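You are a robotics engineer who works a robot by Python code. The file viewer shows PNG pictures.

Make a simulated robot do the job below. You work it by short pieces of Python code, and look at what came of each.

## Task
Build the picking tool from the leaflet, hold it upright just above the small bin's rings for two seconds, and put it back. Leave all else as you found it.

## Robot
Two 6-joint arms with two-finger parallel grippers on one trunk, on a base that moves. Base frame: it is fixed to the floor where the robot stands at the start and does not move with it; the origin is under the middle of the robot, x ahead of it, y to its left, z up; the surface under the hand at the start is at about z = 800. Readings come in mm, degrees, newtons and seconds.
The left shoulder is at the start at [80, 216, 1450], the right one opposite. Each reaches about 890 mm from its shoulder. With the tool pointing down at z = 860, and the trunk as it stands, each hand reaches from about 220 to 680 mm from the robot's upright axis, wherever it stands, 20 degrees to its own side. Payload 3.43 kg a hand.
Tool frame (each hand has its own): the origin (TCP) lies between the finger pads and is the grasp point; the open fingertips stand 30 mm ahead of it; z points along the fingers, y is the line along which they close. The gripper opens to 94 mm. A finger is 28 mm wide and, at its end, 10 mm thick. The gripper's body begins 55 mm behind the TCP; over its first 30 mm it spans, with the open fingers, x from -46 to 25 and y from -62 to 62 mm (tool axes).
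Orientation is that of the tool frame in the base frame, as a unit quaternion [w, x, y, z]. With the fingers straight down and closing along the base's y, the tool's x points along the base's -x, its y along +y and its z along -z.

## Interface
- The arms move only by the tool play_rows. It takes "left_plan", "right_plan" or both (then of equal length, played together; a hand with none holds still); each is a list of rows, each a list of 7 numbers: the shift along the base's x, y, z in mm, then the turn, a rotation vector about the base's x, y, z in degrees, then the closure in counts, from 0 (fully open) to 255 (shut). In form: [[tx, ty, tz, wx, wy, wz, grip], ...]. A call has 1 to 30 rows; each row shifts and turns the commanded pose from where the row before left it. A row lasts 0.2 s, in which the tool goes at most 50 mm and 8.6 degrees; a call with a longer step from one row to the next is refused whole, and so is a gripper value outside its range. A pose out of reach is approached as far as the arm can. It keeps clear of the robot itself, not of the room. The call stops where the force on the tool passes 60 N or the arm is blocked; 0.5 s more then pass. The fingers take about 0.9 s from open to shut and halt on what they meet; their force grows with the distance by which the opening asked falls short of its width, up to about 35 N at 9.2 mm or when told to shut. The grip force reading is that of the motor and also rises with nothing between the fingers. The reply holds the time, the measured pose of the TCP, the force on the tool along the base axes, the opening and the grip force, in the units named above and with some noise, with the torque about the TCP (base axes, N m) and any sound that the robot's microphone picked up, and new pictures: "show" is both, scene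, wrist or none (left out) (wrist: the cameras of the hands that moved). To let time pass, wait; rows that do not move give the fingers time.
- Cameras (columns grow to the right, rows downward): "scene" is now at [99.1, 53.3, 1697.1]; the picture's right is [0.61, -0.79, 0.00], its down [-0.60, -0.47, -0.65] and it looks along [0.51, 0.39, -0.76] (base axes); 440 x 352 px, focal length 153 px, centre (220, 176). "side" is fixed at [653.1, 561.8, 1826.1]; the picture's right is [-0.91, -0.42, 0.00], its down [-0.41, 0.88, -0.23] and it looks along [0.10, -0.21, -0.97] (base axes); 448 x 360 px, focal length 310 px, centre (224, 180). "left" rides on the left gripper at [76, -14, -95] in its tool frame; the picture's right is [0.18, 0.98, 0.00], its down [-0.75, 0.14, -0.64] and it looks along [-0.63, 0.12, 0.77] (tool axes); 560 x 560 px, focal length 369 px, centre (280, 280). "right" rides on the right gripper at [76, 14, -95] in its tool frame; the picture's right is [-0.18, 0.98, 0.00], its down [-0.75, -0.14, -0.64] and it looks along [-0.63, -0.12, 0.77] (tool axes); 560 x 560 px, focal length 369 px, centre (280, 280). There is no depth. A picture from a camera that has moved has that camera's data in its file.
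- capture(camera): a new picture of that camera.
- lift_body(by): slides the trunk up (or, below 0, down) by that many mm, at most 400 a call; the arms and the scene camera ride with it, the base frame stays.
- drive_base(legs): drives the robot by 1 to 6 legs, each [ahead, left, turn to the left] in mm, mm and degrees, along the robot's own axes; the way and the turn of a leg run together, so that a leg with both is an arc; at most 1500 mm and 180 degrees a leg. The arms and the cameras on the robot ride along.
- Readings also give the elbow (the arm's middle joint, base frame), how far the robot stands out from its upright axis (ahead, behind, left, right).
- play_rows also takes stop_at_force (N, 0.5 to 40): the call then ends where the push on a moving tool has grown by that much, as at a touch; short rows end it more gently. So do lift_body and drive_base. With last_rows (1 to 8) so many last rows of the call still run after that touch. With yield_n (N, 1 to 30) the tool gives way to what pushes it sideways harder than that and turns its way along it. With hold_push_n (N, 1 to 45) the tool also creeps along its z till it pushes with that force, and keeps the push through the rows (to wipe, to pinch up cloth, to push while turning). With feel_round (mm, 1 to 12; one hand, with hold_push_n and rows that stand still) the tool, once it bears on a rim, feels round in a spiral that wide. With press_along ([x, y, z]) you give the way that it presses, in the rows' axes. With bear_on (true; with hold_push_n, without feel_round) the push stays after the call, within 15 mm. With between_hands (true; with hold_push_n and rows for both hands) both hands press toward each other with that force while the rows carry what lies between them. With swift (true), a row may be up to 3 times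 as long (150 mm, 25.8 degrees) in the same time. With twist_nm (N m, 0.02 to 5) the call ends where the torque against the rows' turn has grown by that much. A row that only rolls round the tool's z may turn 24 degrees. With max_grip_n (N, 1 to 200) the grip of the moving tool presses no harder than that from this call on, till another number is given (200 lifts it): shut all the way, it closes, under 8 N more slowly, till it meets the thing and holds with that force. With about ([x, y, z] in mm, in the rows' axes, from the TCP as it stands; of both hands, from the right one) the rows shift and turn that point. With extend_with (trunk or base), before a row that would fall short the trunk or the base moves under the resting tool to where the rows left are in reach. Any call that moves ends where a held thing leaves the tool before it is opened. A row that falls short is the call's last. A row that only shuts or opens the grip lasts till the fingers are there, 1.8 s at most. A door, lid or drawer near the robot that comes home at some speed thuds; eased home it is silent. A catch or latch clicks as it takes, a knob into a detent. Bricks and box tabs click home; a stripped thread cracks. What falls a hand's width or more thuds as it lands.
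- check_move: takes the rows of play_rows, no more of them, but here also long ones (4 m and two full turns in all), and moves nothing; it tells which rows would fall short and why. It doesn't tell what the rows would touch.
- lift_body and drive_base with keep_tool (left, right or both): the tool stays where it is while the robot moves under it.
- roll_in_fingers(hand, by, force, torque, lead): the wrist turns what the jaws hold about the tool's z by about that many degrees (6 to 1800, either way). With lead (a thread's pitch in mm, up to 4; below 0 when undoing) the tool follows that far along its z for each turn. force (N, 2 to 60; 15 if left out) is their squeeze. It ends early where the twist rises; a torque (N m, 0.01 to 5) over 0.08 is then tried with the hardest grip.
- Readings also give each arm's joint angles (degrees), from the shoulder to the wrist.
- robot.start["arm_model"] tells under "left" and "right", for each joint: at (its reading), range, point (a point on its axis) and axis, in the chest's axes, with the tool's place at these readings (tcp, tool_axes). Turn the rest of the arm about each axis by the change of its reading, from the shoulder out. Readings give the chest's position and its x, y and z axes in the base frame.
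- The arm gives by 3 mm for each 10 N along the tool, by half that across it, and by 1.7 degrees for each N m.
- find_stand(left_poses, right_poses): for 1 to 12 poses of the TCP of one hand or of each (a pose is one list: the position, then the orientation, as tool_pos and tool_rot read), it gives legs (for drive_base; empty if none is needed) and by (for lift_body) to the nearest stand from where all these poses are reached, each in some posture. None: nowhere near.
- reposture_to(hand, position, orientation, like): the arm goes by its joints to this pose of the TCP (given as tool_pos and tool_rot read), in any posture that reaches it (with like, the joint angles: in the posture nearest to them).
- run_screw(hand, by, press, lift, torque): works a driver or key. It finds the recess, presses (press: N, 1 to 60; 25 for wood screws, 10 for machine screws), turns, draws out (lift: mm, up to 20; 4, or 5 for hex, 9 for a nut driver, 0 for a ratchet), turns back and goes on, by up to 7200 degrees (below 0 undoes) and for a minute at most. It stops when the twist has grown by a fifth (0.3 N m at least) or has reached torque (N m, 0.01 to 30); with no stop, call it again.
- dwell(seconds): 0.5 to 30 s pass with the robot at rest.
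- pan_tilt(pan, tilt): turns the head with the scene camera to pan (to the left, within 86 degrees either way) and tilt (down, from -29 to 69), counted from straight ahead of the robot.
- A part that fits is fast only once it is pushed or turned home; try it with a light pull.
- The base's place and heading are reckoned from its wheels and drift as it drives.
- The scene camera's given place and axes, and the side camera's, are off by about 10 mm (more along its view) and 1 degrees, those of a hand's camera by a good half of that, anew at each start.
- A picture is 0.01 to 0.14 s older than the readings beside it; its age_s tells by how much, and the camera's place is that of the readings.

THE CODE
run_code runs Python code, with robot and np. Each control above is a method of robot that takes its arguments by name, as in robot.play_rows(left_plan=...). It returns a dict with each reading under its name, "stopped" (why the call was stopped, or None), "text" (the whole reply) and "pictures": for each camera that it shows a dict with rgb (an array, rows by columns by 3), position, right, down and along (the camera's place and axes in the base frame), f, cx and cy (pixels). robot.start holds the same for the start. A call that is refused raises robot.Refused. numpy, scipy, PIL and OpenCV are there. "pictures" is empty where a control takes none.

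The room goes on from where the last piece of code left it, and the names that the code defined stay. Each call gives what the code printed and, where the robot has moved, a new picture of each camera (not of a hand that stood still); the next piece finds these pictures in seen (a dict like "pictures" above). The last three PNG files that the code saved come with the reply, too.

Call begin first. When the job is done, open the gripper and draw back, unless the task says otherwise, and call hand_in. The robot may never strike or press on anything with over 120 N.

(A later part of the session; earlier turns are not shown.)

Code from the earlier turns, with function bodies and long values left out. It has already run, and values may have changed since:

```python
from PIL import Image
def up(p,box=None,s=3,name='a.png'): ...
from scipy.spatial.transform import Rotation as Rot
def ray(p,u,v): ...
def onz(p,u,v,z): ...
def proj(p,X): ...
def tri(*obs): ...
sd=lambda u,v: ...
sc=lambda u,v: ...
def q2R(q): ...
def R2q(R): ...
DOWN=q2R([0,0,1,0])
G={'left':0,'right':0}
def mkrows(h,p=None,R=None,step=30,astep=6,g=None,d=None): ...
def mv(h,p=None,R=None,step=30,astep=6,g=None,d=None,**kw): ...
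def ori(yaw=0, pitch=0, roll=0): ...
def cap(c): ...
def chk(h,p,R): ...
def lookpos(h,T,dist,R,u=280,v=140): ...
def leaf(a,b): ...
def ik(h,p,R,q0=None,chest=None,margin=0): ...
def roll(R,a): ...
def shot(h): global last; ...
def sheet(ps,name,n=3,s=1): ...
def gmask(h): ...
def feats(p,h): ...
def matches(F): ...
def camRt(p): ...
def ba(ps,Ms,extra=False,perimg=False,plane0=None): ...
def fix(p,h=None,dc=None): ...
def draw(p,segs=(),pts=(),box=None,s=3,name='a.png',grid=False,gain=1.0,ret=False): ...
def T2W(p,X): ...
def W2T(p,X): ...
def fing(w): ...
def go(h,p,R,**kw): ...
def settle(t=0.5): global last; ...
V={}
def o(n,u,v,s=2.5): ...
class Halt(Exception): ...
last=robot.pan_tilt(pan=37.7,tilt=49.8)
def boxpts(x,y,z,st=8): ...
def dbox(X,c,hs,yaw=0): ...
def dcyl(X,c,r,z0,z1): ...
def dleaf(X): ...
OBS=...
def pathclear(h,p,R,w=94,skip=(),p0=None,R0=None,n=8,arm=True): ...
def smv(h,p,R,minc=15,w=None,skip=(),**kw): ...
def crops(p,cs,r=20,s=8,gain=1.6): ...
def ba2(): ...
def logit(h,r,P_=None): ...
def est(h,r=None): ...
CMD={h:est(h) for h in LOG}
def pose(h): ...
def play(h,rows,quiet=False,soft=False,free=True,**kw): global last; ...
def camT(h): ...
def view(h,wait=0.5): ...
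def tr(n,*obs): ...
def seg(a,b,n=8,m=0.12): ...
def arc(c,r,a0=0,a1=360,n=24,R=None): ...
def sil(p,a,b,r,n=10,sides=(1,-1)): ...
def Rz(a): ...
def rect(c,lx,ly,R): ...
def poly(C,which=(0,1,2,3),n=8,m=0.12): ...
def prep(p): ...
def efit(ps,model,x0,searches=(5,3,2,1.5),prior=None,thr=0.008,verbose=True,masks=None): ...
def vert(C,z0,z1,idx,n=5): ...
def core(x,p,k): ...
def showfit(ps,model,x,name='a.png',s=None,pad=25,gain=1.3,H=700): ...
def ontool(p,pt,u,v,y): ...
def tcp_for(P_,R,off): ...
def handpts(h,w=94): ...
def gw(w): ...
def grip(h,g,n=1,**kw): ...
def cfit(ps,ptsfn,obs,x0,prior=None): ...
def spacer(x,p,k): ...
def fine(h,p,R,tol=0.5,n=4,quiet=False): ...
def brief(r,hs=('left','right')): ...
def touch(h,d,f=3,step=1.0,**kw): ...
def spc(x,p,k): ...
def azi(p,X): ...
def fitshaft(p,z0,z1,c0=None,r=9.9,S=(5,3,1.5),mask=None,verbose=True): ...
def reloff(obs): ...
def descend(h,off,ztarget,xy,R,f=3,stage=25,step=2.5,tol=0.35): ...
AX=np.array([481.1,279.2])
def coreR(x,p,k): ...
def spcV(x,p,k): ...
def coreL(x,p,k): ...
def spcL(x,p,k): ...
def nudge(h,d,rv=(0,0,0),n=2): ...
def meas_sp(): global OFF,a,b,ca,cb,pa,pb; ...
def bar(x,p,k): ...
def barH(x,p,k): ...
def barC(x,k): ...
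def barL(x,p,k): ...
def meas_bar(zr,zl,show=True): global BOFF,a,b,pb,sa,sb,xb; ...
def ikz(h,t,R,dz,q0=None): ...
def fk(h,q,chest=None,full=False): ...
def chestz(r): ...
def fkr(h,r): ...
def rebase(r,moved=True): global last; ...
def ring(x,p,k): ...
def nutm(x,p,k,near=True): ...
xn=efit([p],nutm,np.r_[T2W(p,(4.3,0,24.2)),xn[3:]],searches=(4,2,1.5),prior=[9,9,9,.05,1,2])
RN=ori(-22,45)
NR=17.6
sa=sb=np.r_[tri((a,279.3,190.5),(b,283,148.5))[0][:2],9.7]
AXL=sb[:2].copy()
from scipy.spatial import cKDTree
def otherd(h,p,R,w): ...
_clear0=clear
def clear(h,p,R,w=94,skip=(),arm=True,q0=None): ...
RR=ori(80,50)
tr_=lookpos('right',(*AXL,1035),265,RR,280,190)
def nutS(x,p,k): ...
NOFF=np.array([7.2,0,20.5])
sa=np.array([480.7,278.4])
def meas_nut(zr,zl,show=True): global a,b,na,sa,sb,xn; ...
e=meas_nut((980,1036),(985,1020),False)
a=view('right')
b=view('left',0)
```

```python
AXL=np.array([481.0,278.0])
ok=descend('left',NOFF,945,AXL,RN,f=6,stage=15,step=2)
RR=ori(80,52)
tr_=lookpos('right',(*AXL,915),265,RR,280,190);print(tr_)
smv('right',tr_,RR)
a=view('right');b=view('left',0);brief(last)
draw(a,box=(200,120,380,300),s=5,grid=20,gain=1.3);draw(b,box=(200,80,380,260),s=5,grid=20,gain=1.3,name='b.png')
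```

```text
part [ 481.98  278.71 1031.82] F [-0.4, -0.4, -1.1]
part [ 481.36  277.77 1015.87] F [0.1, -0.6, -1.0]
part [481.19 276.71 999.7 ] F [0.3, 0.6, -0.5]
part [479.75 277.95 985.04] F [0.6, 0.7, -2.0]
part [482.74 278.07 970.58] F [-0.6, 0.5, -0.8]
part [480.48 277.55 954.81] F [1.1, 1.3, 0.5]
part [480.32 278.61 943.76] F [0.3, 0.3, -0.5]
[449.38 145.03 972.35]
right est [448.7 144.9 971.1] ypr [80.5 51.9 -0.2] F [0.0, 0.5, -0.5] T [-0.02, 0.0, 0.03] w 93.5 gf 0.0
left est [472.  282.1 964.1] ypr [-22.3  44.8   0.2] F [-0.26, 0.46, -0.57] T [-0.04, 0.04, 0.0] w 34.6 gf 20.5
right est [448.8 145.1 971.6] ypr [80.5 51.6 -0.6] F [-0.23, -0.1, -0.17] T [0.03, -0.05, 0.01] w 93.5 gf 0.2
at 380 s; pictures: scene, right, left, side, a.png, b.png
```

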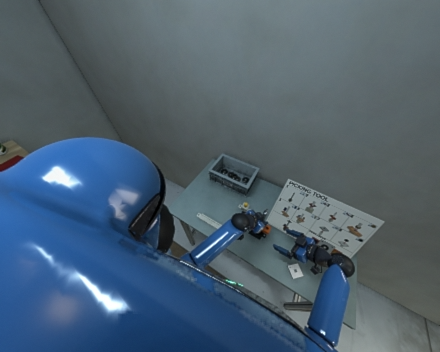

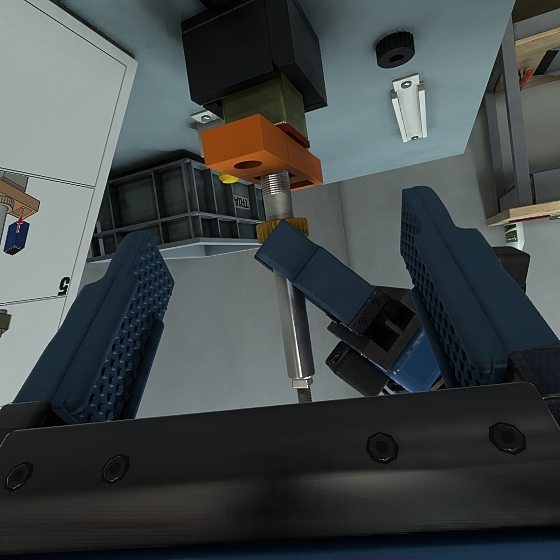

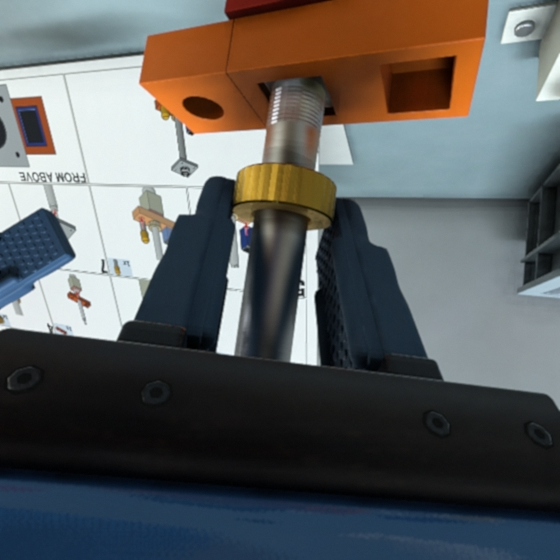

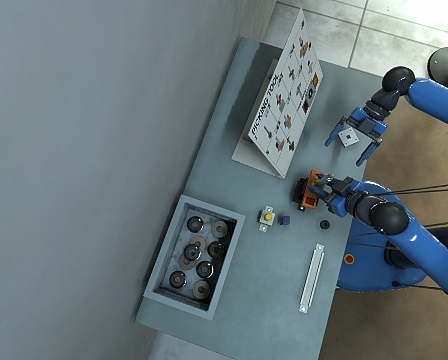

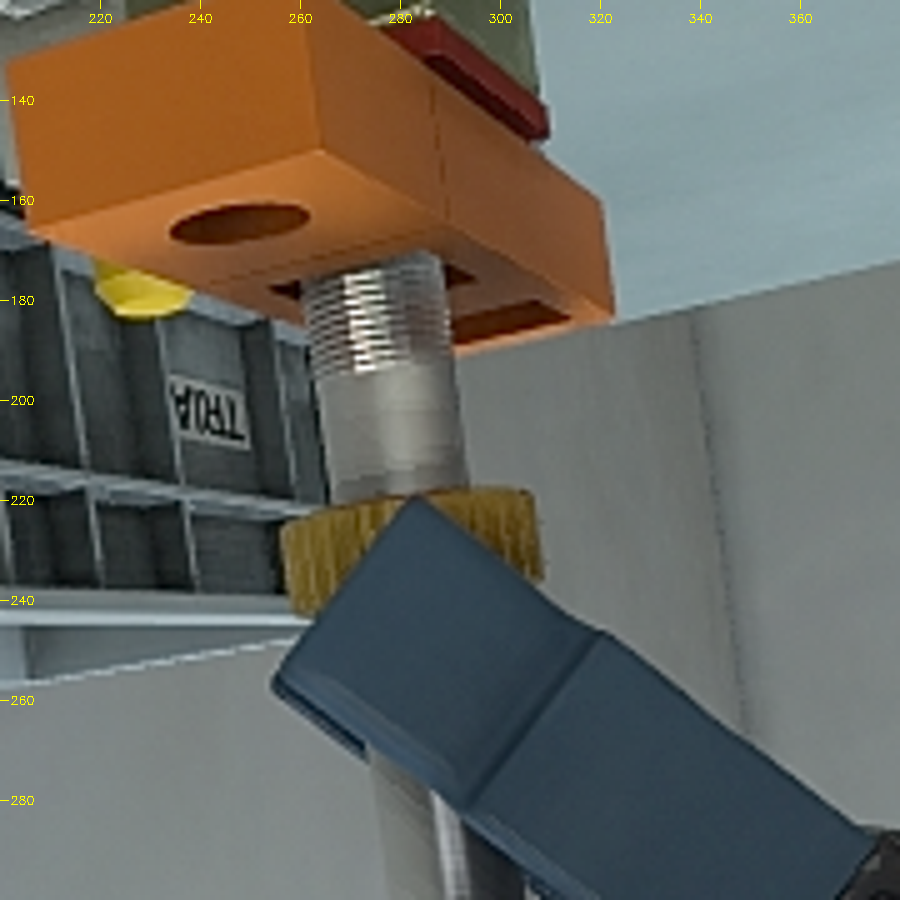

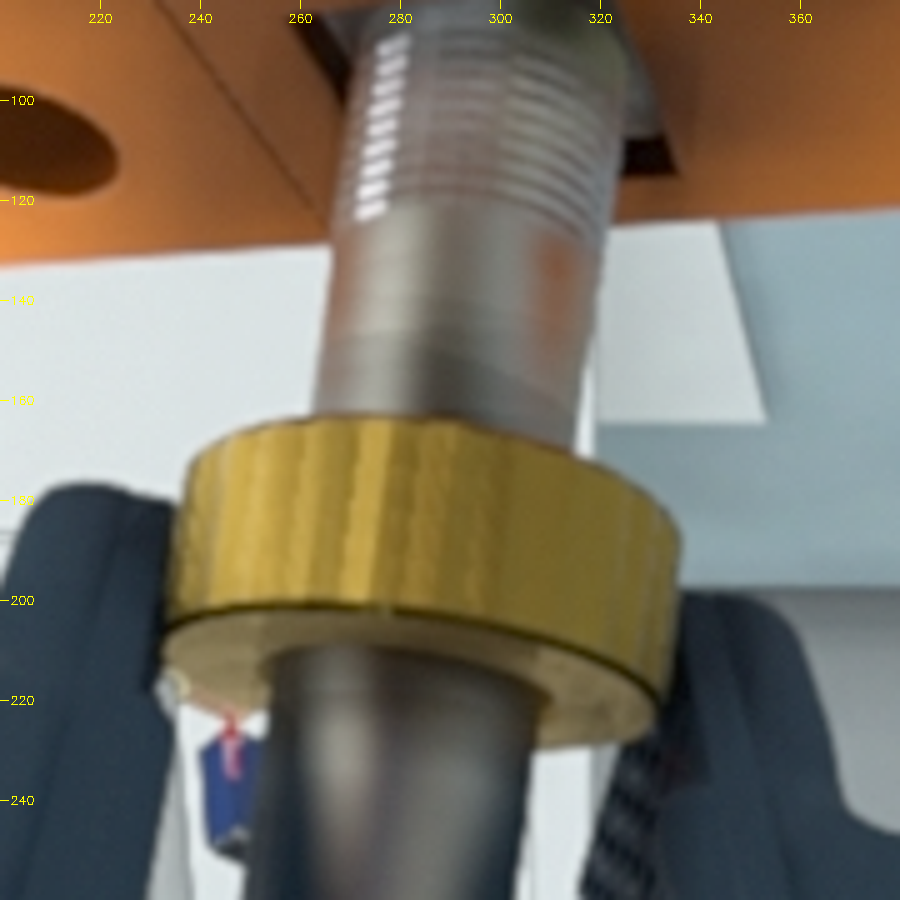

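```python
r=touch('left',(0.3,-0.3,-30),f=4,step=1)
a=view('right');b=view('left',0);brief(last,('left',));print(T2W(b,NOFF))
draw(a,box=(200,120,380,300),s=5,grid=20,gain=1.3);draw(b,box=(200,80,380,260),s=5,grid=20,gain=1.3,name='b.png')
smv('right',(440,-30,1020),ori(50,40))
smv('right',(420,-130,1020),ori(20,35))
zc=T2W(b,NOFF)[2];q0=None
for yaw in range(75,-136,-15):
    R=ori(yaw,45);t=tcp_for((*AXL,zc-10),R,NOFF);q0,e=ik('left',t,R,q0=q0 if q0 is not None else [-30,10,0,70,-50,-90,100])
    c=clear('left',t,R,46,skip=[('fing','bar'),('fing','shaft'),('body','shaft'),('fing','core')],q0=q0)[:2]
    print(yaw,q0,round(e,1),c)
```

```text
left est [472.2 281.8 936.7] ypr [-22.2  44.9   0.1] F [0.5, -0.6, 1.0] T [-0.02, -0.07, -0.01] w 34.6 gf 20.7
STOPPED stopped in row 30 (left hand): the force on the tool changed by as much as was asked; the commanded pose now lies on the row's line, as far along as the tool got
  >> stopped in row 30 (left hand): the force on the tool changed by as much as was asked; the commanded pose now lies on the row's line, as far along as the tool got
left est [472.2 281.8 936.7] ypr [-22.2  45.    0.2] F [-0.39, -0.54, 0.96] T [-0.03, -0.07, 0.01] w 34.6 gf 20.0
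[480.94 278.29 917.16]
right est [ 439.6  -33.3 1020.4] ypr [50.2 40.   0.1] F [-0.8, -0.7, -0.8] T [0.02, -0.03, 0.0] w 93.5 gf 0.1
right est [ 421.1 -126.6 1019.3] ypr [19.6 35.   0.4] F [-0.5, 0.5, 0.2] T [0.0, 0.0, 0.0] w 93.5 gf 0.0
75 [ -37.72   16.64    0.     72.38  -42.46 -105.22  107.28] 0.0 [(44.6, 'fing', 'holder'), (48.4, 'body', 'bar')]
60 [-39.18   9.92   0.    81.61 -44.74 -97.67  95.52] 0.0 [(44.6, 'fing', 'holder'), (48.8, 'body', 'bar')]
45 [-39.38   3.32   0.    89.85 -44.75 -88.37  83.87] 0.0 [(44.6, 'fing', 'holder'), (50.5, 'body', 'bar')]
30 [-37.84  -2.91   0.    96.83 -42.16 -77.51  71.3 ] 0.0 [(44.6, 'fing', 'holder'), (54.4, 'body', 'bar')]
15 [-34.08  -8.33   0.   102.27 -35.97 -65.66  55.99] 0.0 [(44.6, 'fing', 'holder'), (61.6, 'body', 'bar')]
0 [-27.87 -12.28   0.   105.87 -24.   -54.64  35.06] 0.0 [(44.6, 'fing', 'holder'), (63.2, 'body', 'bar')]
-15 [-19.73 -14.08   0.   107.41  -4.57 -48.54   6.47] 0.0 [(44.6, 'fing', 'holder'), (55.2, 'body', 'bar')]
-30 [-11.2  -13.31   0.   106.76  16.89 -51.24 -24.2 ] 0.0 [(44.6, 'fing', 'holder'), (50.6, 'body', 'bar')]
-45 [ -4.07 -10.16   0.   103.97  31.95 -60.86 -48.28] 0.0 [(44.6, 'fing', 'holder'), (48.7, 'body', 'bar')]
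-60 [  0.69  -5.26   0.    99.25  40.17 -72.7  -65.49] 0.0 [(44.6, 'fing', 'holder'), (48.2, 'body', 'bar')]
-75 [  3.08   0.71   0.    92.86  44.05 -84.08 -78.91] 0.0 [(44.6, 'fing', 'holder'), (48.2, 'body', 'bar')]
-90 [  3.54   7.2    0.    85.11  45.05 -94.05 -90.77] 0.0 [(44.6, 'fing', 'holder'), (48.2, 'body', 'bar')]
-105 [   2.54   13.89    0.     76.25   43.69 -102.33 -102.4 ] 0.0 [(44.6, 'fing', 'holder'), (48.2, 'body', 'bar')]
-120 [   0.5    20.6     0.     66.52   40.12 -108.77 -114.49] 0.0 [(44.6, 'fing', 'holder'), (48.4, 'body', 'bar')]
-135 [  -2.28   27.25    0.     56.04   34.48 -113.13 -127.34] 0.0 [(44.6, 'fing', 'holder'), (50.0, 'body', 'bar')]
at 391 s; pictures: scene, right, left, side, a.png, b.png
```

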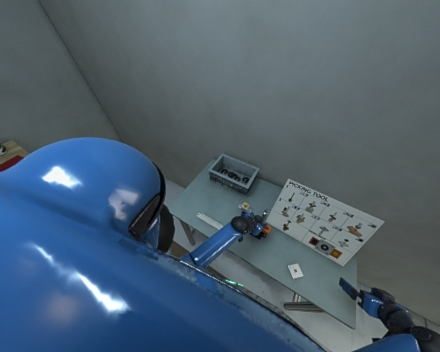

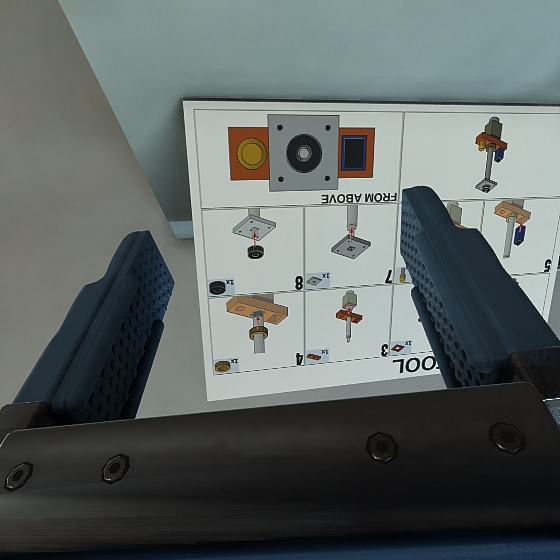

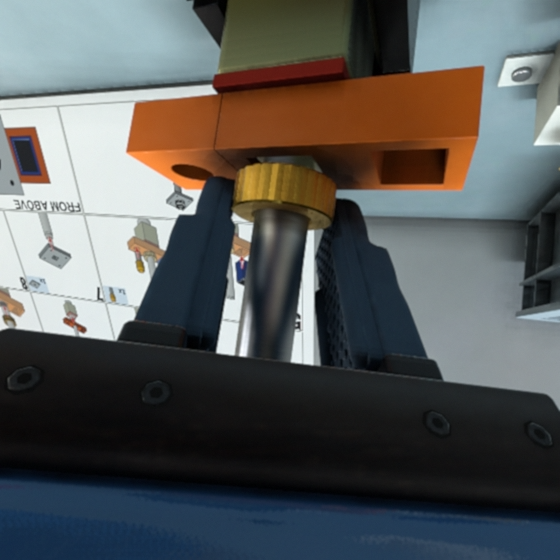

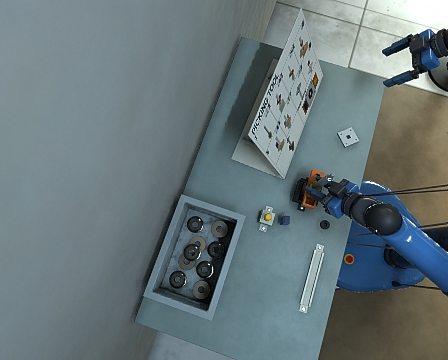

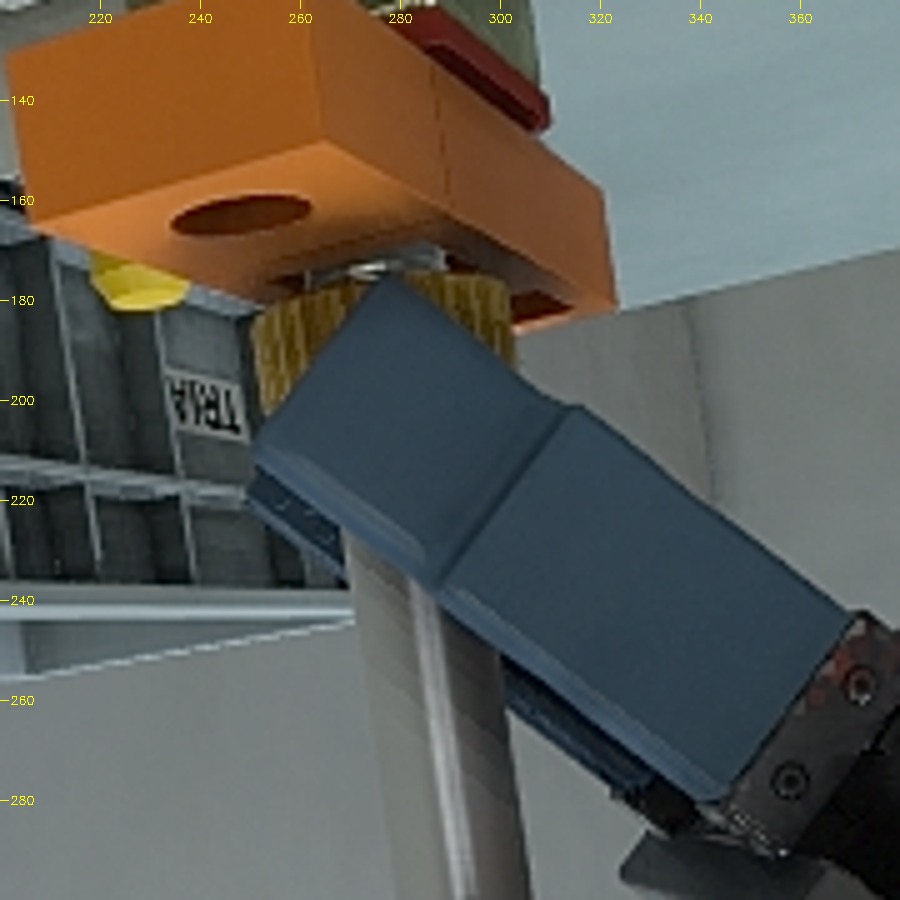

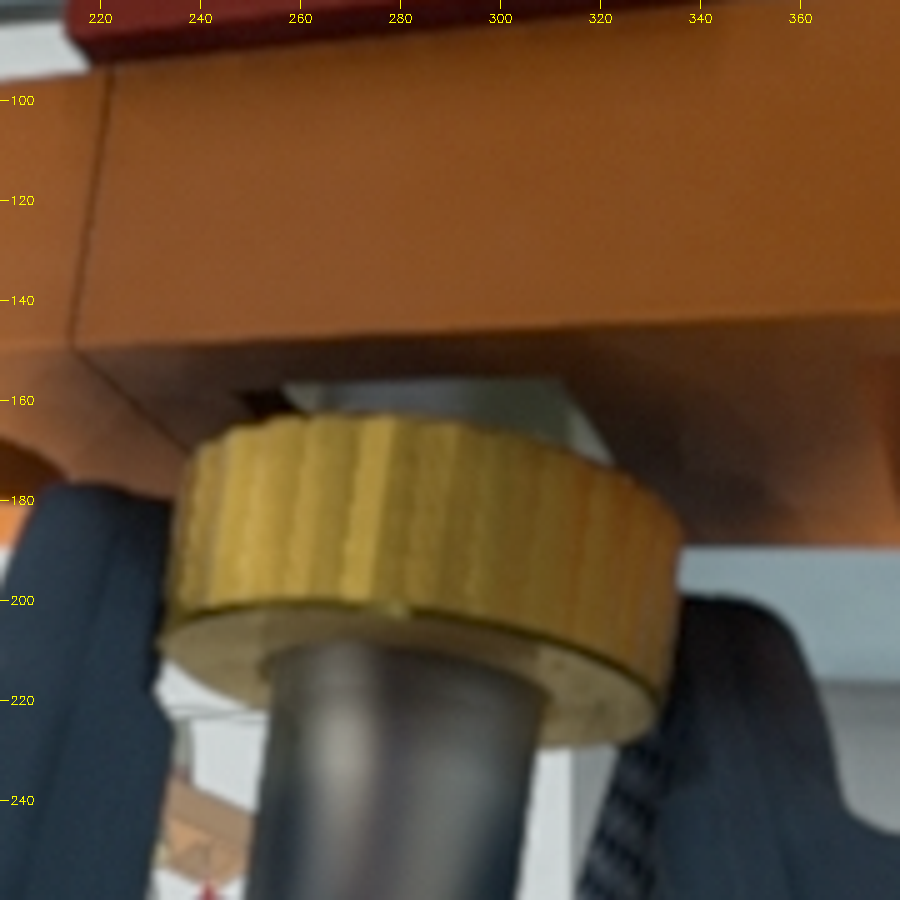

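```python
def orbit_rows(ang,da=4,pitch=1.5,g=None,h='left'):
    n=int(np.ceil(abs(ang)/da));g=G[h] if g is None else g
    return [[0,0,pitch*ang/360/n,0,0,ang/n,g]]*n
def about_vec(h,off):
    pe,Re=est(h);return list(map(float,Re.apply(off)))
print(robot.check_move(left_plan=orbit_rows(-95,8),about=about_vec('left',NOFF))['text'])
print(robot.check_move(left_plan=orbit_rows(85,8,0),about=about_vec('left',NOFF))['text'])
nudge('left',(0,0,-0.7));brief(last,('left',))
for i in range(3):
    r=play('left',orbit_rows(-30,3)+[[0]*6+[G['left']]]*2,about=about_vec('left',NOFF),twist_nm=0.4)
    pe,Re=est('left');print('nut',pe+Re.apply(NOFF))
    if r['stopped']: break
b=view('left');draw(b,box=(200,80,380,260),s=5,grid=20,gain=1.3,name='b.png')
```

```text
every row is in reach
every row is in reach
left est [472.2 281.8 936.7] ypr [-22.3  45.    0.3] F [-0.1, -0.5, 1.3] T [0.0, -0.04, -0.02] w 34.6 gf 20.1
left est [475.2 285.7 936.7] ypr [-52.4  45.   -0. ] F [-0.3, -0.87, 1.06] T [-0.06, -0.03, -0.01] w 34.6 gf 20.3
nut [480.87 278.23 917.07]
left est [480.  287.9 936.8] ypr [-81.8  44.8  -0.2] F [-0.97, -0.2, 0.66] T [0.01, -0.04, 0.05] w 34.6 gf 20.0
nut [481.22 278.61 917.2 ]
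left est [484.1 287.1 937. ] ypr [-112.2   44.9    0.2] F [0.46, 0.29, -2.73] T [0.04, -0.05, 0.05] w 34.6 gf 20.6
nut [480.66 278.36 917.37]
at 400 s; pictures: scene, left, side, b.png
```

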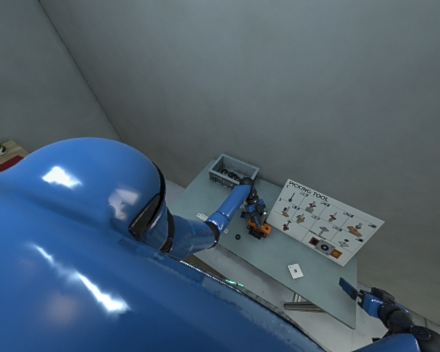

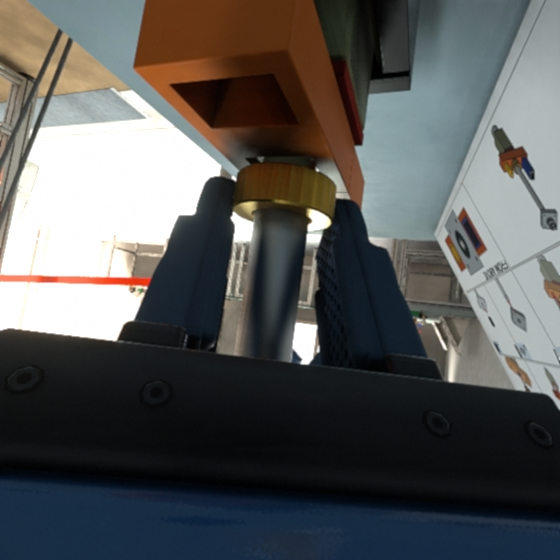

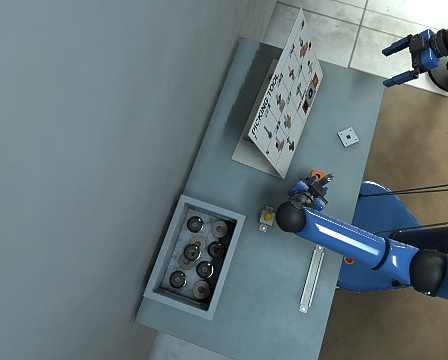

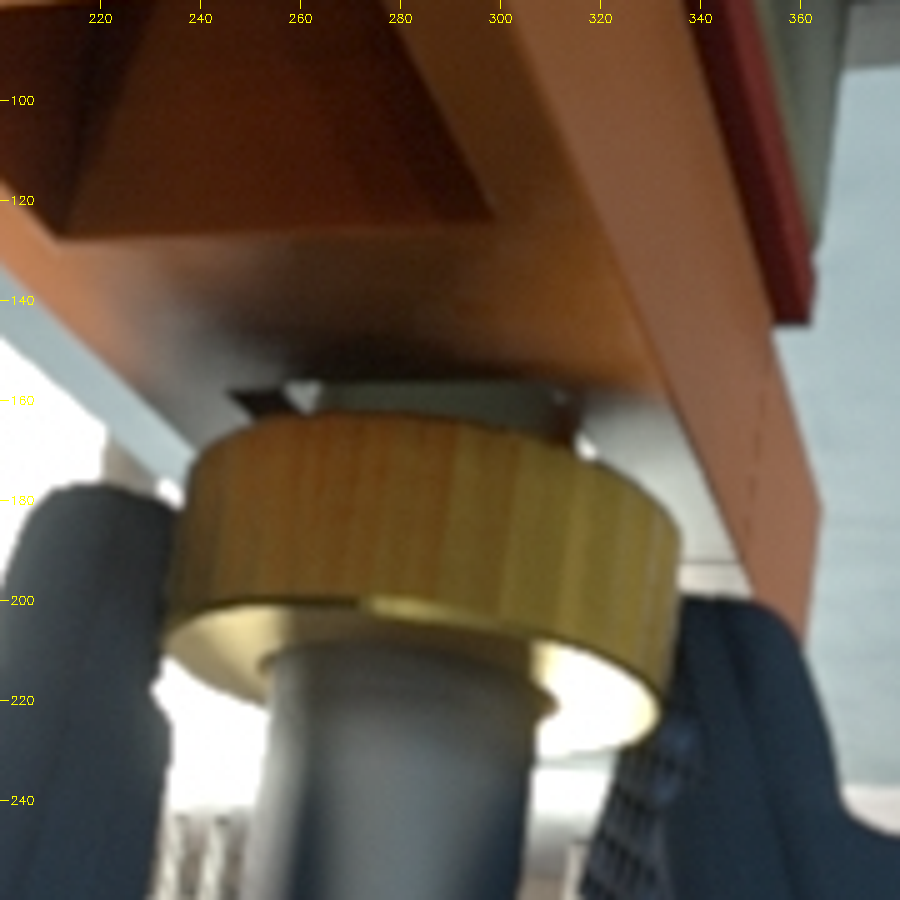

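```python
def arc_to(h,axis,ztop,off,yaw1,pitch=45,da=5,g=None,**kw):
    p0,R0=pose(h);y0=(R0*DOWN.inv()).as_euler('ZYX',degrees=True)[0];P0=p0+R0.apply(off)
    n=int(max(2,np.ceil(abs(yaw1-y0)/da)));rows=[];p,R=p0,R0;P1=np.r_[axis,ztop];g=G[h] if g is None else g
    dR=(ori(y0,pitch)*R0.inv()).as_rotvec()
    for i in range(1,n+1):
        s=i/n;s2=min(1,3*s);Rn=Rz((yaw1-y0)*s)*Rot.from_rotvec(dR*s2)*R0
        Pn=P0+(P1-P0)*np.array([s2,s2,s]);pn=Pn-Rn.apply(off)
        rows.append([*map(float,pn-p),*map(float,(Rn*R.inv()).as_rotvec(degrees=True)),g]);p,R=pn,Rn
    return play(h,rows+[[0]*6+[g]]*2,**kw)
AXL=np.array([480.9,278.3]);ZN=917.0;TURN=90
GOFF=NOFF+ori(0,45).inv().apply([0,0,-1.2])
def nutstroke(y0=65,y1=-112,tw=0.4,gf=22,pitch=1.5):
    global ZN,TURN
    grip('left',gw(47),n=1,quiet=True)
    arc_to('left',AXL,ZN+1.2,GOFF,y0,quiet=True,stop_at_force=8)
    if last['stopped']: raise Halt('return stroke touched')
    fine('left',tcp_for((*AXL,ZN),ori(y0,45),GOFF),ori(y0,45),tol=0.7,n=2,quiet=True)
    grip('left',255,n=1,max_grip_n=gf,quiet=True);grip('left',255,n=3)
    ya=(est('left')[1]*DOWN.inv()).as_euler('ZYX',degrees=True)[0]
    ym=(y0+y1)/2
    for yy in (ym,y1):
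        dz=pitch*(y0-y1)/2/360
        r=arc_to('left',AXL,ZN-dz,GOFF,yy,da=3.5,twist_nm=tw,free=False)
        if r['stopped']: break
        ZN-=dz
    pe,Re=est('left');yb=(Re*DOWN.inv()).as_euler('ZYX',degrees=True)[0];TURN+=ya-yb
    print('turned',round(TURN),'ZN',ZN,'est',pe+Re.apply(GOFF));return r['stopped']
nutstroke()
b=view('left');draw(b,box=(200,80,380,260),s=5,grid=20,gain=1.3,name='b.png')
```

```text
left est [476.9 270.1 938. ] ypr [64.5 45.1  0.5] F [-1.15, 0.55, 0.53] T [0.01, 0.0, 0.0] w 34.8 gf 18.8
left est [472.1 281.7 937.5] ypr [-23.1  44.9  -0.1] F [-0.58, 1.52, -0.45] T [0.02, -0.01, 0.08] w 34.8 gf 19.3
left est [485.9 287.3 937.4] ypr [-111.2   45.    -0.3] F [-0.43, 1.86, 0.81] T [0.05, 0.06, 0.0] w 34.8 gf 19.3
turned 266 ZN 916.2625 est [482.4  278.62 916.64]
at 424 s; pictures: scene, side, b.png
```

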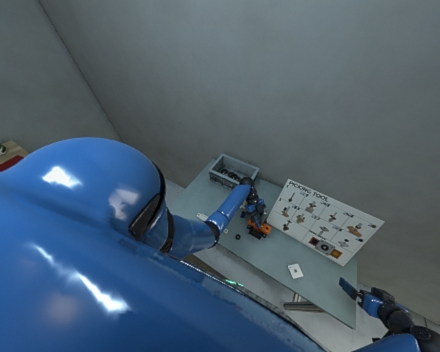

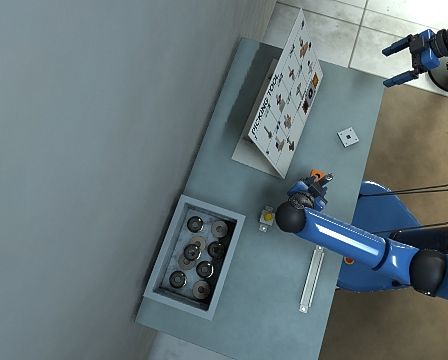

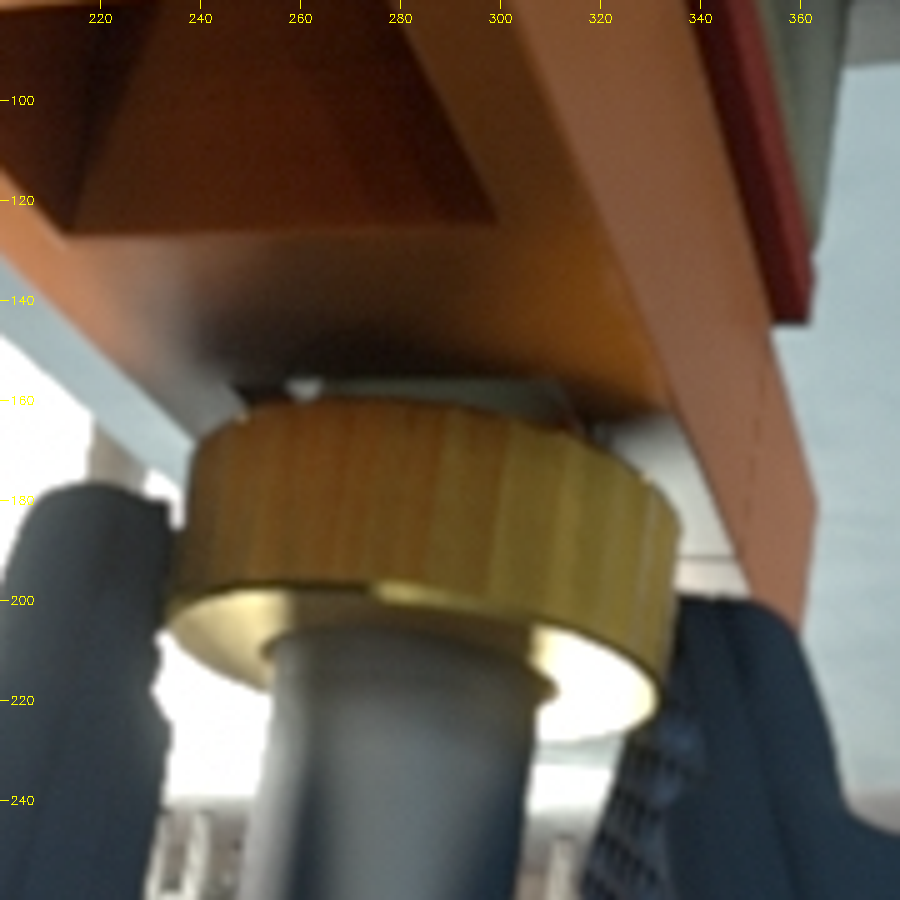

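```python
ims=[]
for i in range(3):
    st=nutstroke()
    b=view('left');ims.append(draw(b,box=(220,130,350,240),s=4,grid=20,gain=1.3,ret=True))
    if st: break
Image.fromarray(np.hstack(ims)).save('b.png')
```

```text
left est [476.4 269.9 937. ] ypr [65.  45.1 -0.2] F [-0.33, 0.23, 0.89] T [-0.02, -0.05, -0.01] w 35.0 gf 19.0
left est [472.5 281.9 936.3] ypr [-23.3  45.1  -0.1] F [-1.31, 2.47, 0.49] T [0.06, -0.01, 0.06] w 35.0 gf 19.5
left est [484.6 286.6 936.9] ypr [-111.7   45.    -0.3] F [1.0, 1.05, 0.17] T [0.07, -0.13, 0.02] w 35.0 gf 19.0
turned 442 ZN 915.5250000000001 est [481.05 277.89 916.08]
left est [477.1 269.  935.5] ypr [64.9 45.   0.4] F [-0.85, 0.55, 0.23] T [0.07, -0.01, 0.01] w 35.1 gf 18.5
left est [471.6 282.2 935.1] ypr [-23.5  45.   -0. ] F [-1.08, 1.12, -0.09] T [-0.01, 0.13, 0.04] w 35.1 gf 19.0
left est [484.1 286.8 935.6] ypr [-111.9   44.7   -0. ] F [0.78, 0.65, -3.43] T [0.05, -0.07, -0.02] w 35.1 gf 19.1
turned 619 ZN 914.7875000000001 est [480.62 278.13 914.79]
left est [477.4 268.5 936.6] ypr [64.8 45.1  0.4] F [-0.86, 1.48, 1.73] T [0.1, 0.06, 0.01] w 35.4 gf 20.5
left est [471.2 282.9 934.9] ypr [-23.8  45.    0.1] F [-0.35, 1.27, 2.62] T [0.03, -0.02, 0.06] w 35.2 gf 20.2
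left est [484.5 287.2 935.6] ypr [-112.4   45.     0.3] F [0.63, 1.27, 1.2] T [0.05, -0.02, 0.0] w 35.2 gf 20.0
turned 796 ZN 914.0500000000002 est [481.03 278.48 914.78]
at 497 s; pictures: scene, side, b.png
```

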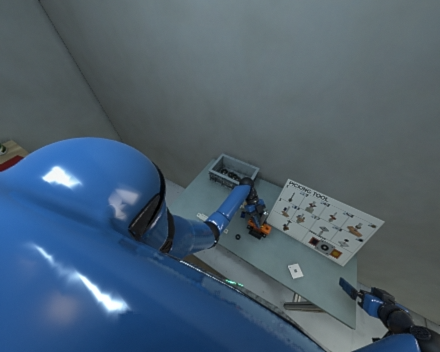

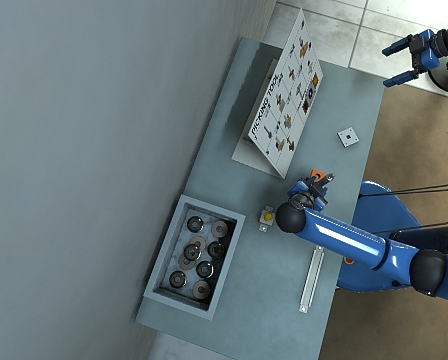

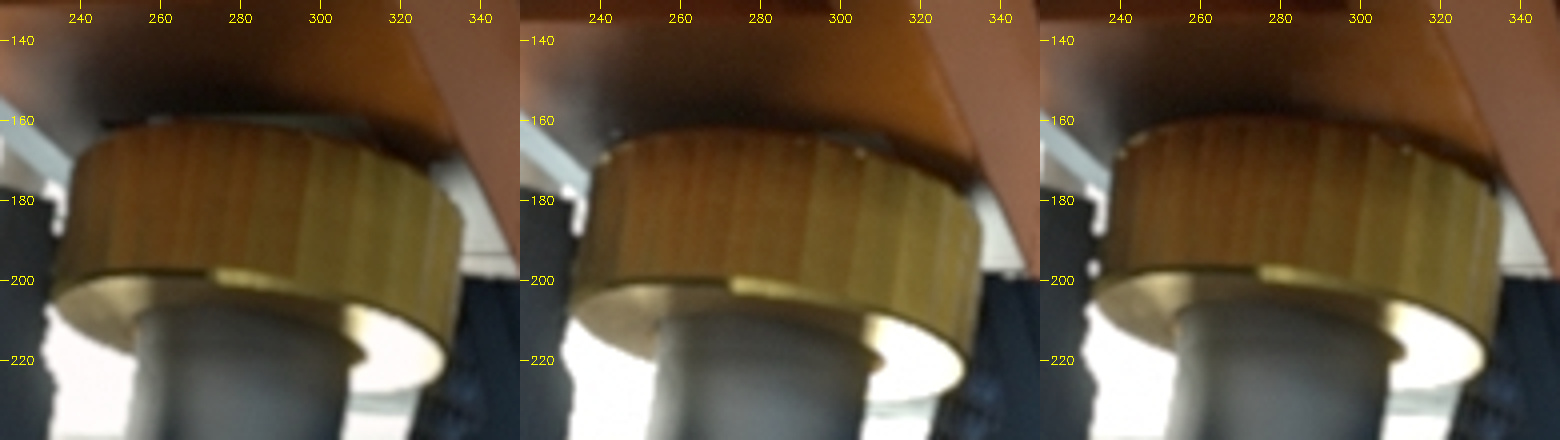

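```python
ims=[]
for i in range(3):
    st=nutstroke(gf=35,tw=0.35)
    b=view('left');ims.append(draw(b,box=(220,130,350,240),s=4,grid=20,gain=1.3,ret=True));brief(last,('left',))
    if st or abs(last['left_ft_torque'][2])>0.25: break
Image.fromarray(np.hstack(ims)).save('b.png')
```

```text
left est [477.2 269.  934.5] ypr [65.2 45.   0.1] F [-0.81, 0.12, -0.24] T [-0.06, 0.06, 0.03] w 34.7 gf 35.1
left est [474.2 281.  934.8] ypr [-23.4  44.7   0.1] F [-0.58, 0.63, -0.35] T [0.15, 0.1, 0.02] w 34.5 gf 35.3
left est [485.5 285.8 934.7] ypr [-111.5   45.1   -0.3] F [-1.8, 1.21, -0.78] T [0.14, 0.14, 0.02] w 34.1 gf 34.7
turned 973 ZN 913.3125000000002 est [481.95 277.07 913.95]
left est [484.9 285.7 933.9] ypr [-111.6   45.1   -0.1] F [-1.7, 1.27, -0.79] T [0.18, 0.07, 0.0] w 34.1 gf 34.6
left est [476.4 269.5 933. ] ypr [64.8 44.9  0.1] F [-0.41, -0.34, -0.14] T [-0.07, 0.02, 0.0] w 34.4 gf 35.1
left est [472.  282.5 933. ] ypr [-23.5  44.7  -0.2] F [-0.97, 0.83, -0.3] T [0.1, 0.19, 0.05] w 34.4 gf 35.4
left est [481.4 288.5 932.9] ypr [-90.5  44.7  -0.2] F [-0.8, 1.4, 0.3] T [0.13, 0.02, 0.03] w 34.4 gf 34.3
STOPPED stopped in row 21 (left hand): the torque grew by the amount asked; the commanded pose is now the measured one
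  >> stopped in row 21 (left hand): the torque grew by the amount asked; the commanded pose is now the measured one
turned 1128 ZN 912.9437500000003 est [481.31 279.23 912.05]
left est [481.5 288.6 932.8] ypr [-90.4  44.8  -0.1] F [-0.3, 1.16, 0.21] T [0.09, -0.03, 0.06] w 34.4 gf 35.5
at 545 s; pictures: scene, left, side, b.png
```

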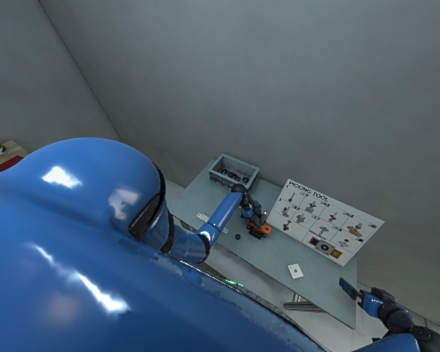

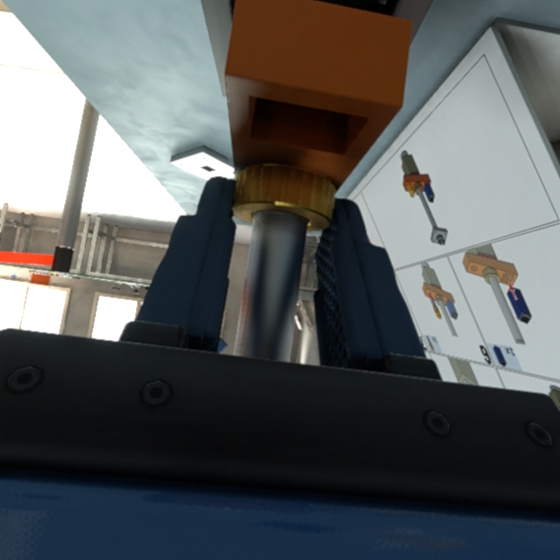

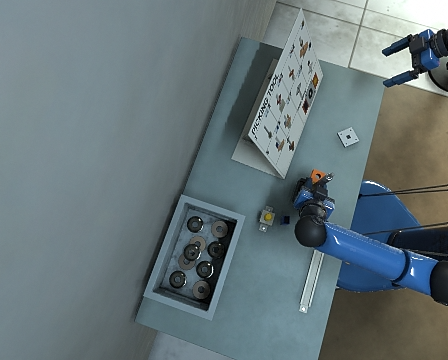

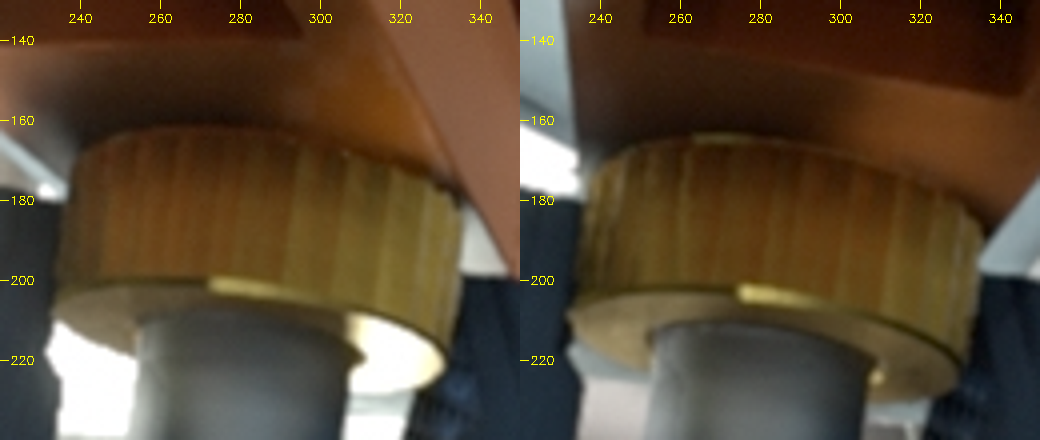

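```python
for i in range(8):
    r=play('left',orbit_rows(-2,1,0)+[[0]*6+[255]]*2,about=about_vec('left',GOFF),twist_nm=0.7,quiet=True)
    pe,Re=est('left');F=np.array(r.get('left_mean force',r['left_wrist_force']));Tq=np.array(r['left_ft_torque'])
    tz=Tq[2]-np.cross(Re.apply(GOFF)/1000,F)[2]
    print(round((Re*DOWN.inv()).as_euler('ZYX',degrees=True)[0],1),F,Tq,round(tz,2),r['left_grip_width'],r['stopped'])
    if tz>0.6 or r['stopped']: break
b=view('left');draw(b,box=(200,80,380,260),s=5,grid=20,gain=1.3,name='b.png')
```

```text
-91.7 [ 1.26  0.48 -0.03] [-0.05 -0.1   0.36] 0.35 34.4 None
-93.9 [0.9  1.57 0.31] [ 0.01 -0.08  0.43] 0.42 34.4 None
-95.8 [-0.47  2.04 -0.09] [ 0.03 -0.03  0.42] 0.43 34.4 None
-97.8 [ 0.36  2.63 -0.09] [ 0.05 -0.03  0.43] 0.43 34.4 None
-99.4 [-0.3   2.5   0.35] [ 0.   -0.1   0.43] 0.44 34.4 None
-101.8 [-0.15  2.26 -0.06] [ 0.06 -0.07  0.5 ] 0.51 34.4 None
-103.4 [ 0.03  3.4  -0.34] [ 0.14 -0.18  0.48] 0.49 34.4 None
-105.4 [-0.77  2.46  0.07] [-0.03 -0.03  0.5 ] 0.51 34.4 None
at 553 s; pictures: scene, left, side, b.png
```

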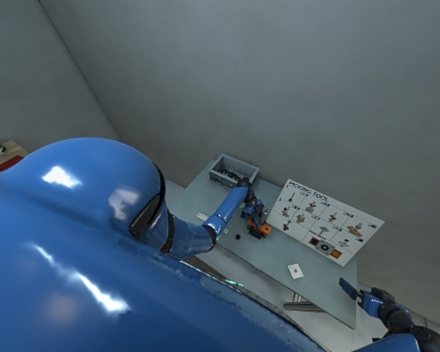

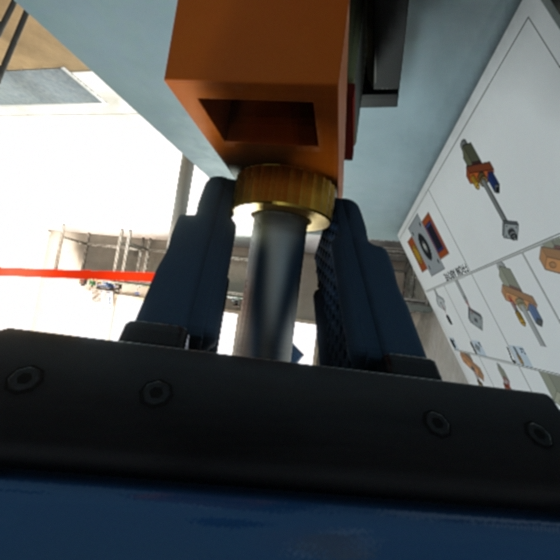

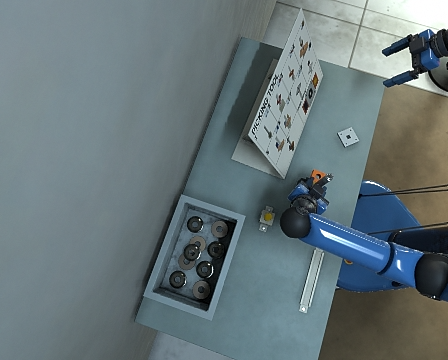

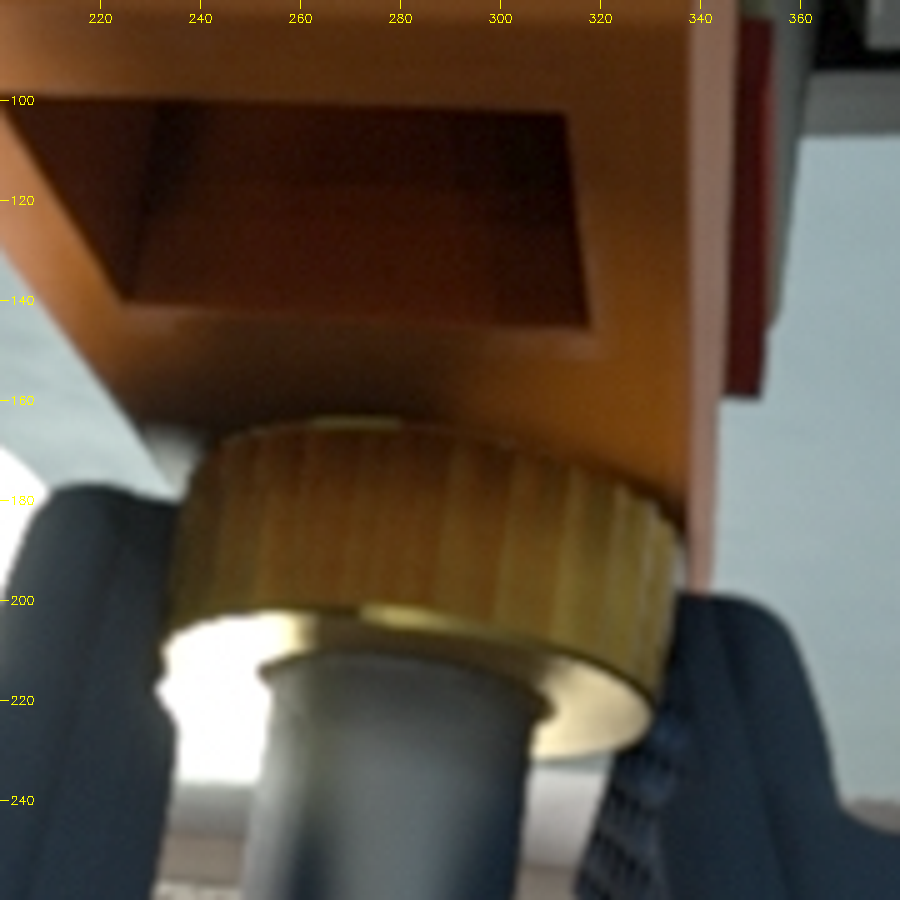

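```python
ZN=912.6
grip('left',gw(47),n=2)
mv('left',d=(0,0,1.5))
arc_to('left',AXL,ZN+1.5,GOFF,0,quiet=True,stop_at_force=8)
fine('left',tcp_for((*AXL,ZN+0.5),ori(0,45),GOFF),ori(0,45),tol=0.7,n=2)
grip('left',255,n=1,max_grip_n=200,quiet=True);grip('left',255,n=3)
ims=[]
for i in range(12):
    r=play('left',orbit_rows(-4,1,0)+[[0]*6+[255]]*2,about=about_vec('left',GOFF),twist_nm=0.9,quiet=True)
    pe,Re=est('left');F=np.array(r.get('left_mean force',r['left_wrist_force']));Tq=np.array(r['left_ft_torque'])
    tz=Tq[2]-np.cross(Re.apply(GOFF)/1000,F)[2]
    print(round((Re*DOWN.inv()).as_euler('ZYX',degrees=True)[0],1),F,Tq,round(tz,2),r['left_grip_width'],r['stopped'])
    ims.append(draw(view('left',0),box=(230,160,340,210),s=4,gain=1.3,ret=True))
    if tz>0.8 or r['stopped']: break
Image.fromarray(np.vstack(ims[::2])).save('b.png')
```

```text
left est [483.4 288.1 932.8] ypr [-106.8   44.9    0.1] F [-0.13, 0.78, -1.05] T [0.01, -0.03, 0.01] w 46.9 gf 0.1
left est [484.5 288.3 934.5] ypr [-106.8   44.9    0.1] F [0.4, 0.2, 0.1] T [-0.02, 0.01, -0.01] w 46.9 gf 0.1
left est [471.2 277.7 934.3] ypr [ 0.1 45.  -0.1] F [0.1, 0.7, 0.6] T [-0.01, 0.0, -0.01] w 46.9 gf 0.1
left est [471.2 276.9 934.4] ypr [ 0.1 44.8  0.5] F [-0.42, 2.43, -2.83] T [0.16, 0.11, 0.06] w 35.0 gf 34.6
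-3.1 [ 0.33  0.68 -0.19] [0.01 0.02 0.23] 0.22 34.9 None
-7.4 [0.22 2.51 0.3 ] [0.06 0.   0.19] 0.17 34.2 None
-12.0 [0.16 2.87 0.06] [ 0.09 -0.02  0.1 ] 0.07 34.3 None
-15.2 [0.7  1.21 0.43] [-0.07 -0.03  0.38] 0.37 34.2 None
-19.0 [-0.89  2.08  0.83] [0.02 0.03 0.59] 0.57 34.2 None
-23.0 [0.93 3.32 0.19] [ 0.12 -0.04  0.61] 0.58 34.0 None
-26.7 [ 0.3   5.17 -0.22] [0.05 0.03 0.57] 0.53 34.0 None
-31.1 [ 0.75  4.67 -1.05] [0.09 0.02 0.7 ] 0.66 34.0 None
-34.9 [0.34 3.69 0.47] [0.1  0.01 0.48] 0.45 34.5 None
-39.1 [1.36 2.82 0.07] [0.07 0.01 0.4 ] 0.37 34.9 None
-43.1 [1.21 0.72 0.53] [-0.01  0.01  0.28] 0.27 35.1 None
-47.5 [1.93 3.12 1.4 ] [ 0.03 -0.02  0.27] 0.24 35.0 None
at 580 s; pictures: scene, left, side, b.png
```

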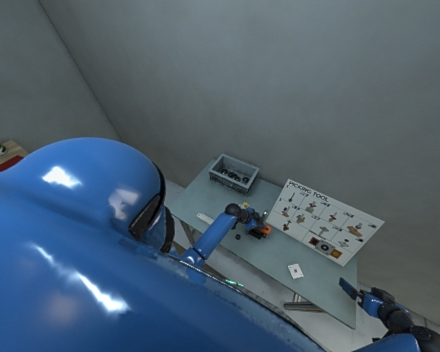

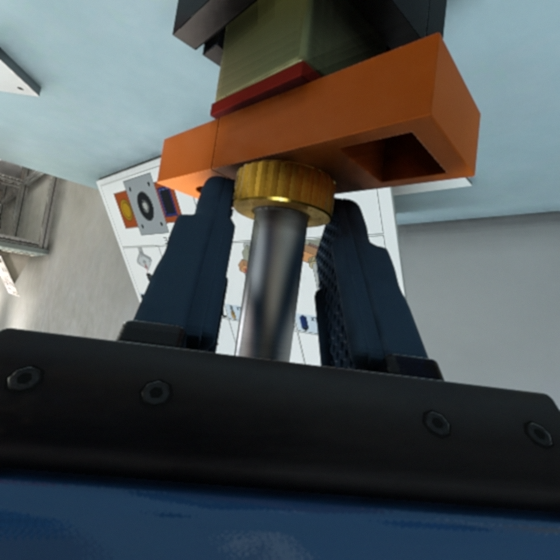

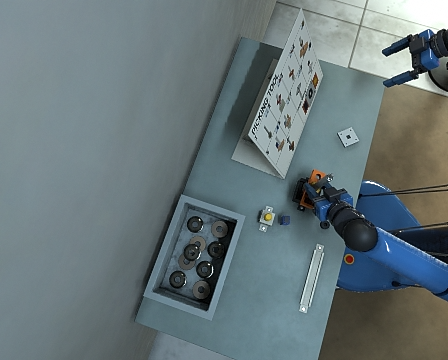

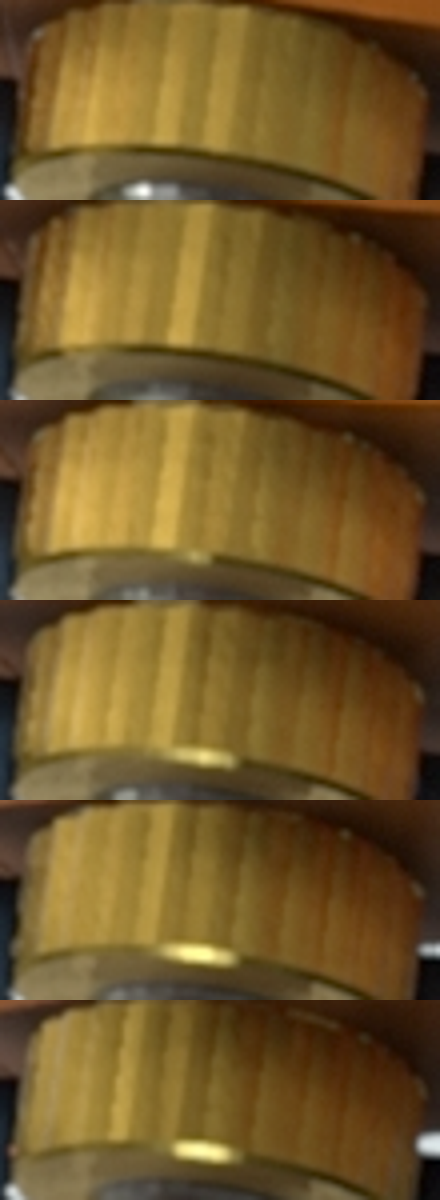

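```python
grip('left',gw(56),n=2)
mv('left',d=(-25,27,25),step=10)
V['nut_done']=view('left')
OBS['nut']=lambda X:dcyl(X,AX,18,900,913.5)
smv('left',(440,370,990),ori(-20,35),minc=4)
RBl=ori(20,20)
smv('left',(490,400,960),RBl)
p=view('left');V['blue2']=p
draw(V['nut_done'],box=(180,40,400,240),s=4,grid=20,gain=1.3,name='b.png')
draw(p,pts=[(507.5,377,848),(498.9,400.3,848),(516.8,406.8,848),(525.2,383.8,848)],box=(180,20,360,200),s=5,grid=10,gain=1.3)
```

```text
left est [473.7 286.7 933.5] ypr [-47.6  45.3   0.2] F [-0.09, 0.15, 0.39] T [-0.02, 0.02, 0.0] w 55.7 gf 0.1
left est [446.7 312.4 957.8] ypr [-48.   44.8   0.3] F [-0.5, 0.0, 0.0] T [-0.01, -0.03, -0.02] w 55.7 gf 0.1
left est [440.7 368.8 990. ] ypr [-19.9  34.8  -0.2] F [-0.1, -0.2, -0.2] T [0.01, 0.01, -0.01] w 55.7 gf 0.1
left est [488.9 399.8 960.6] ypr [19.7 19.8 -0.4] F [-0.1, 0.7, 0.1] T [-0.06, 0.04, 0.03] w 55.7 gf 0.1
at 588 s; pictures: scene, left, side, b.png, a.png
```

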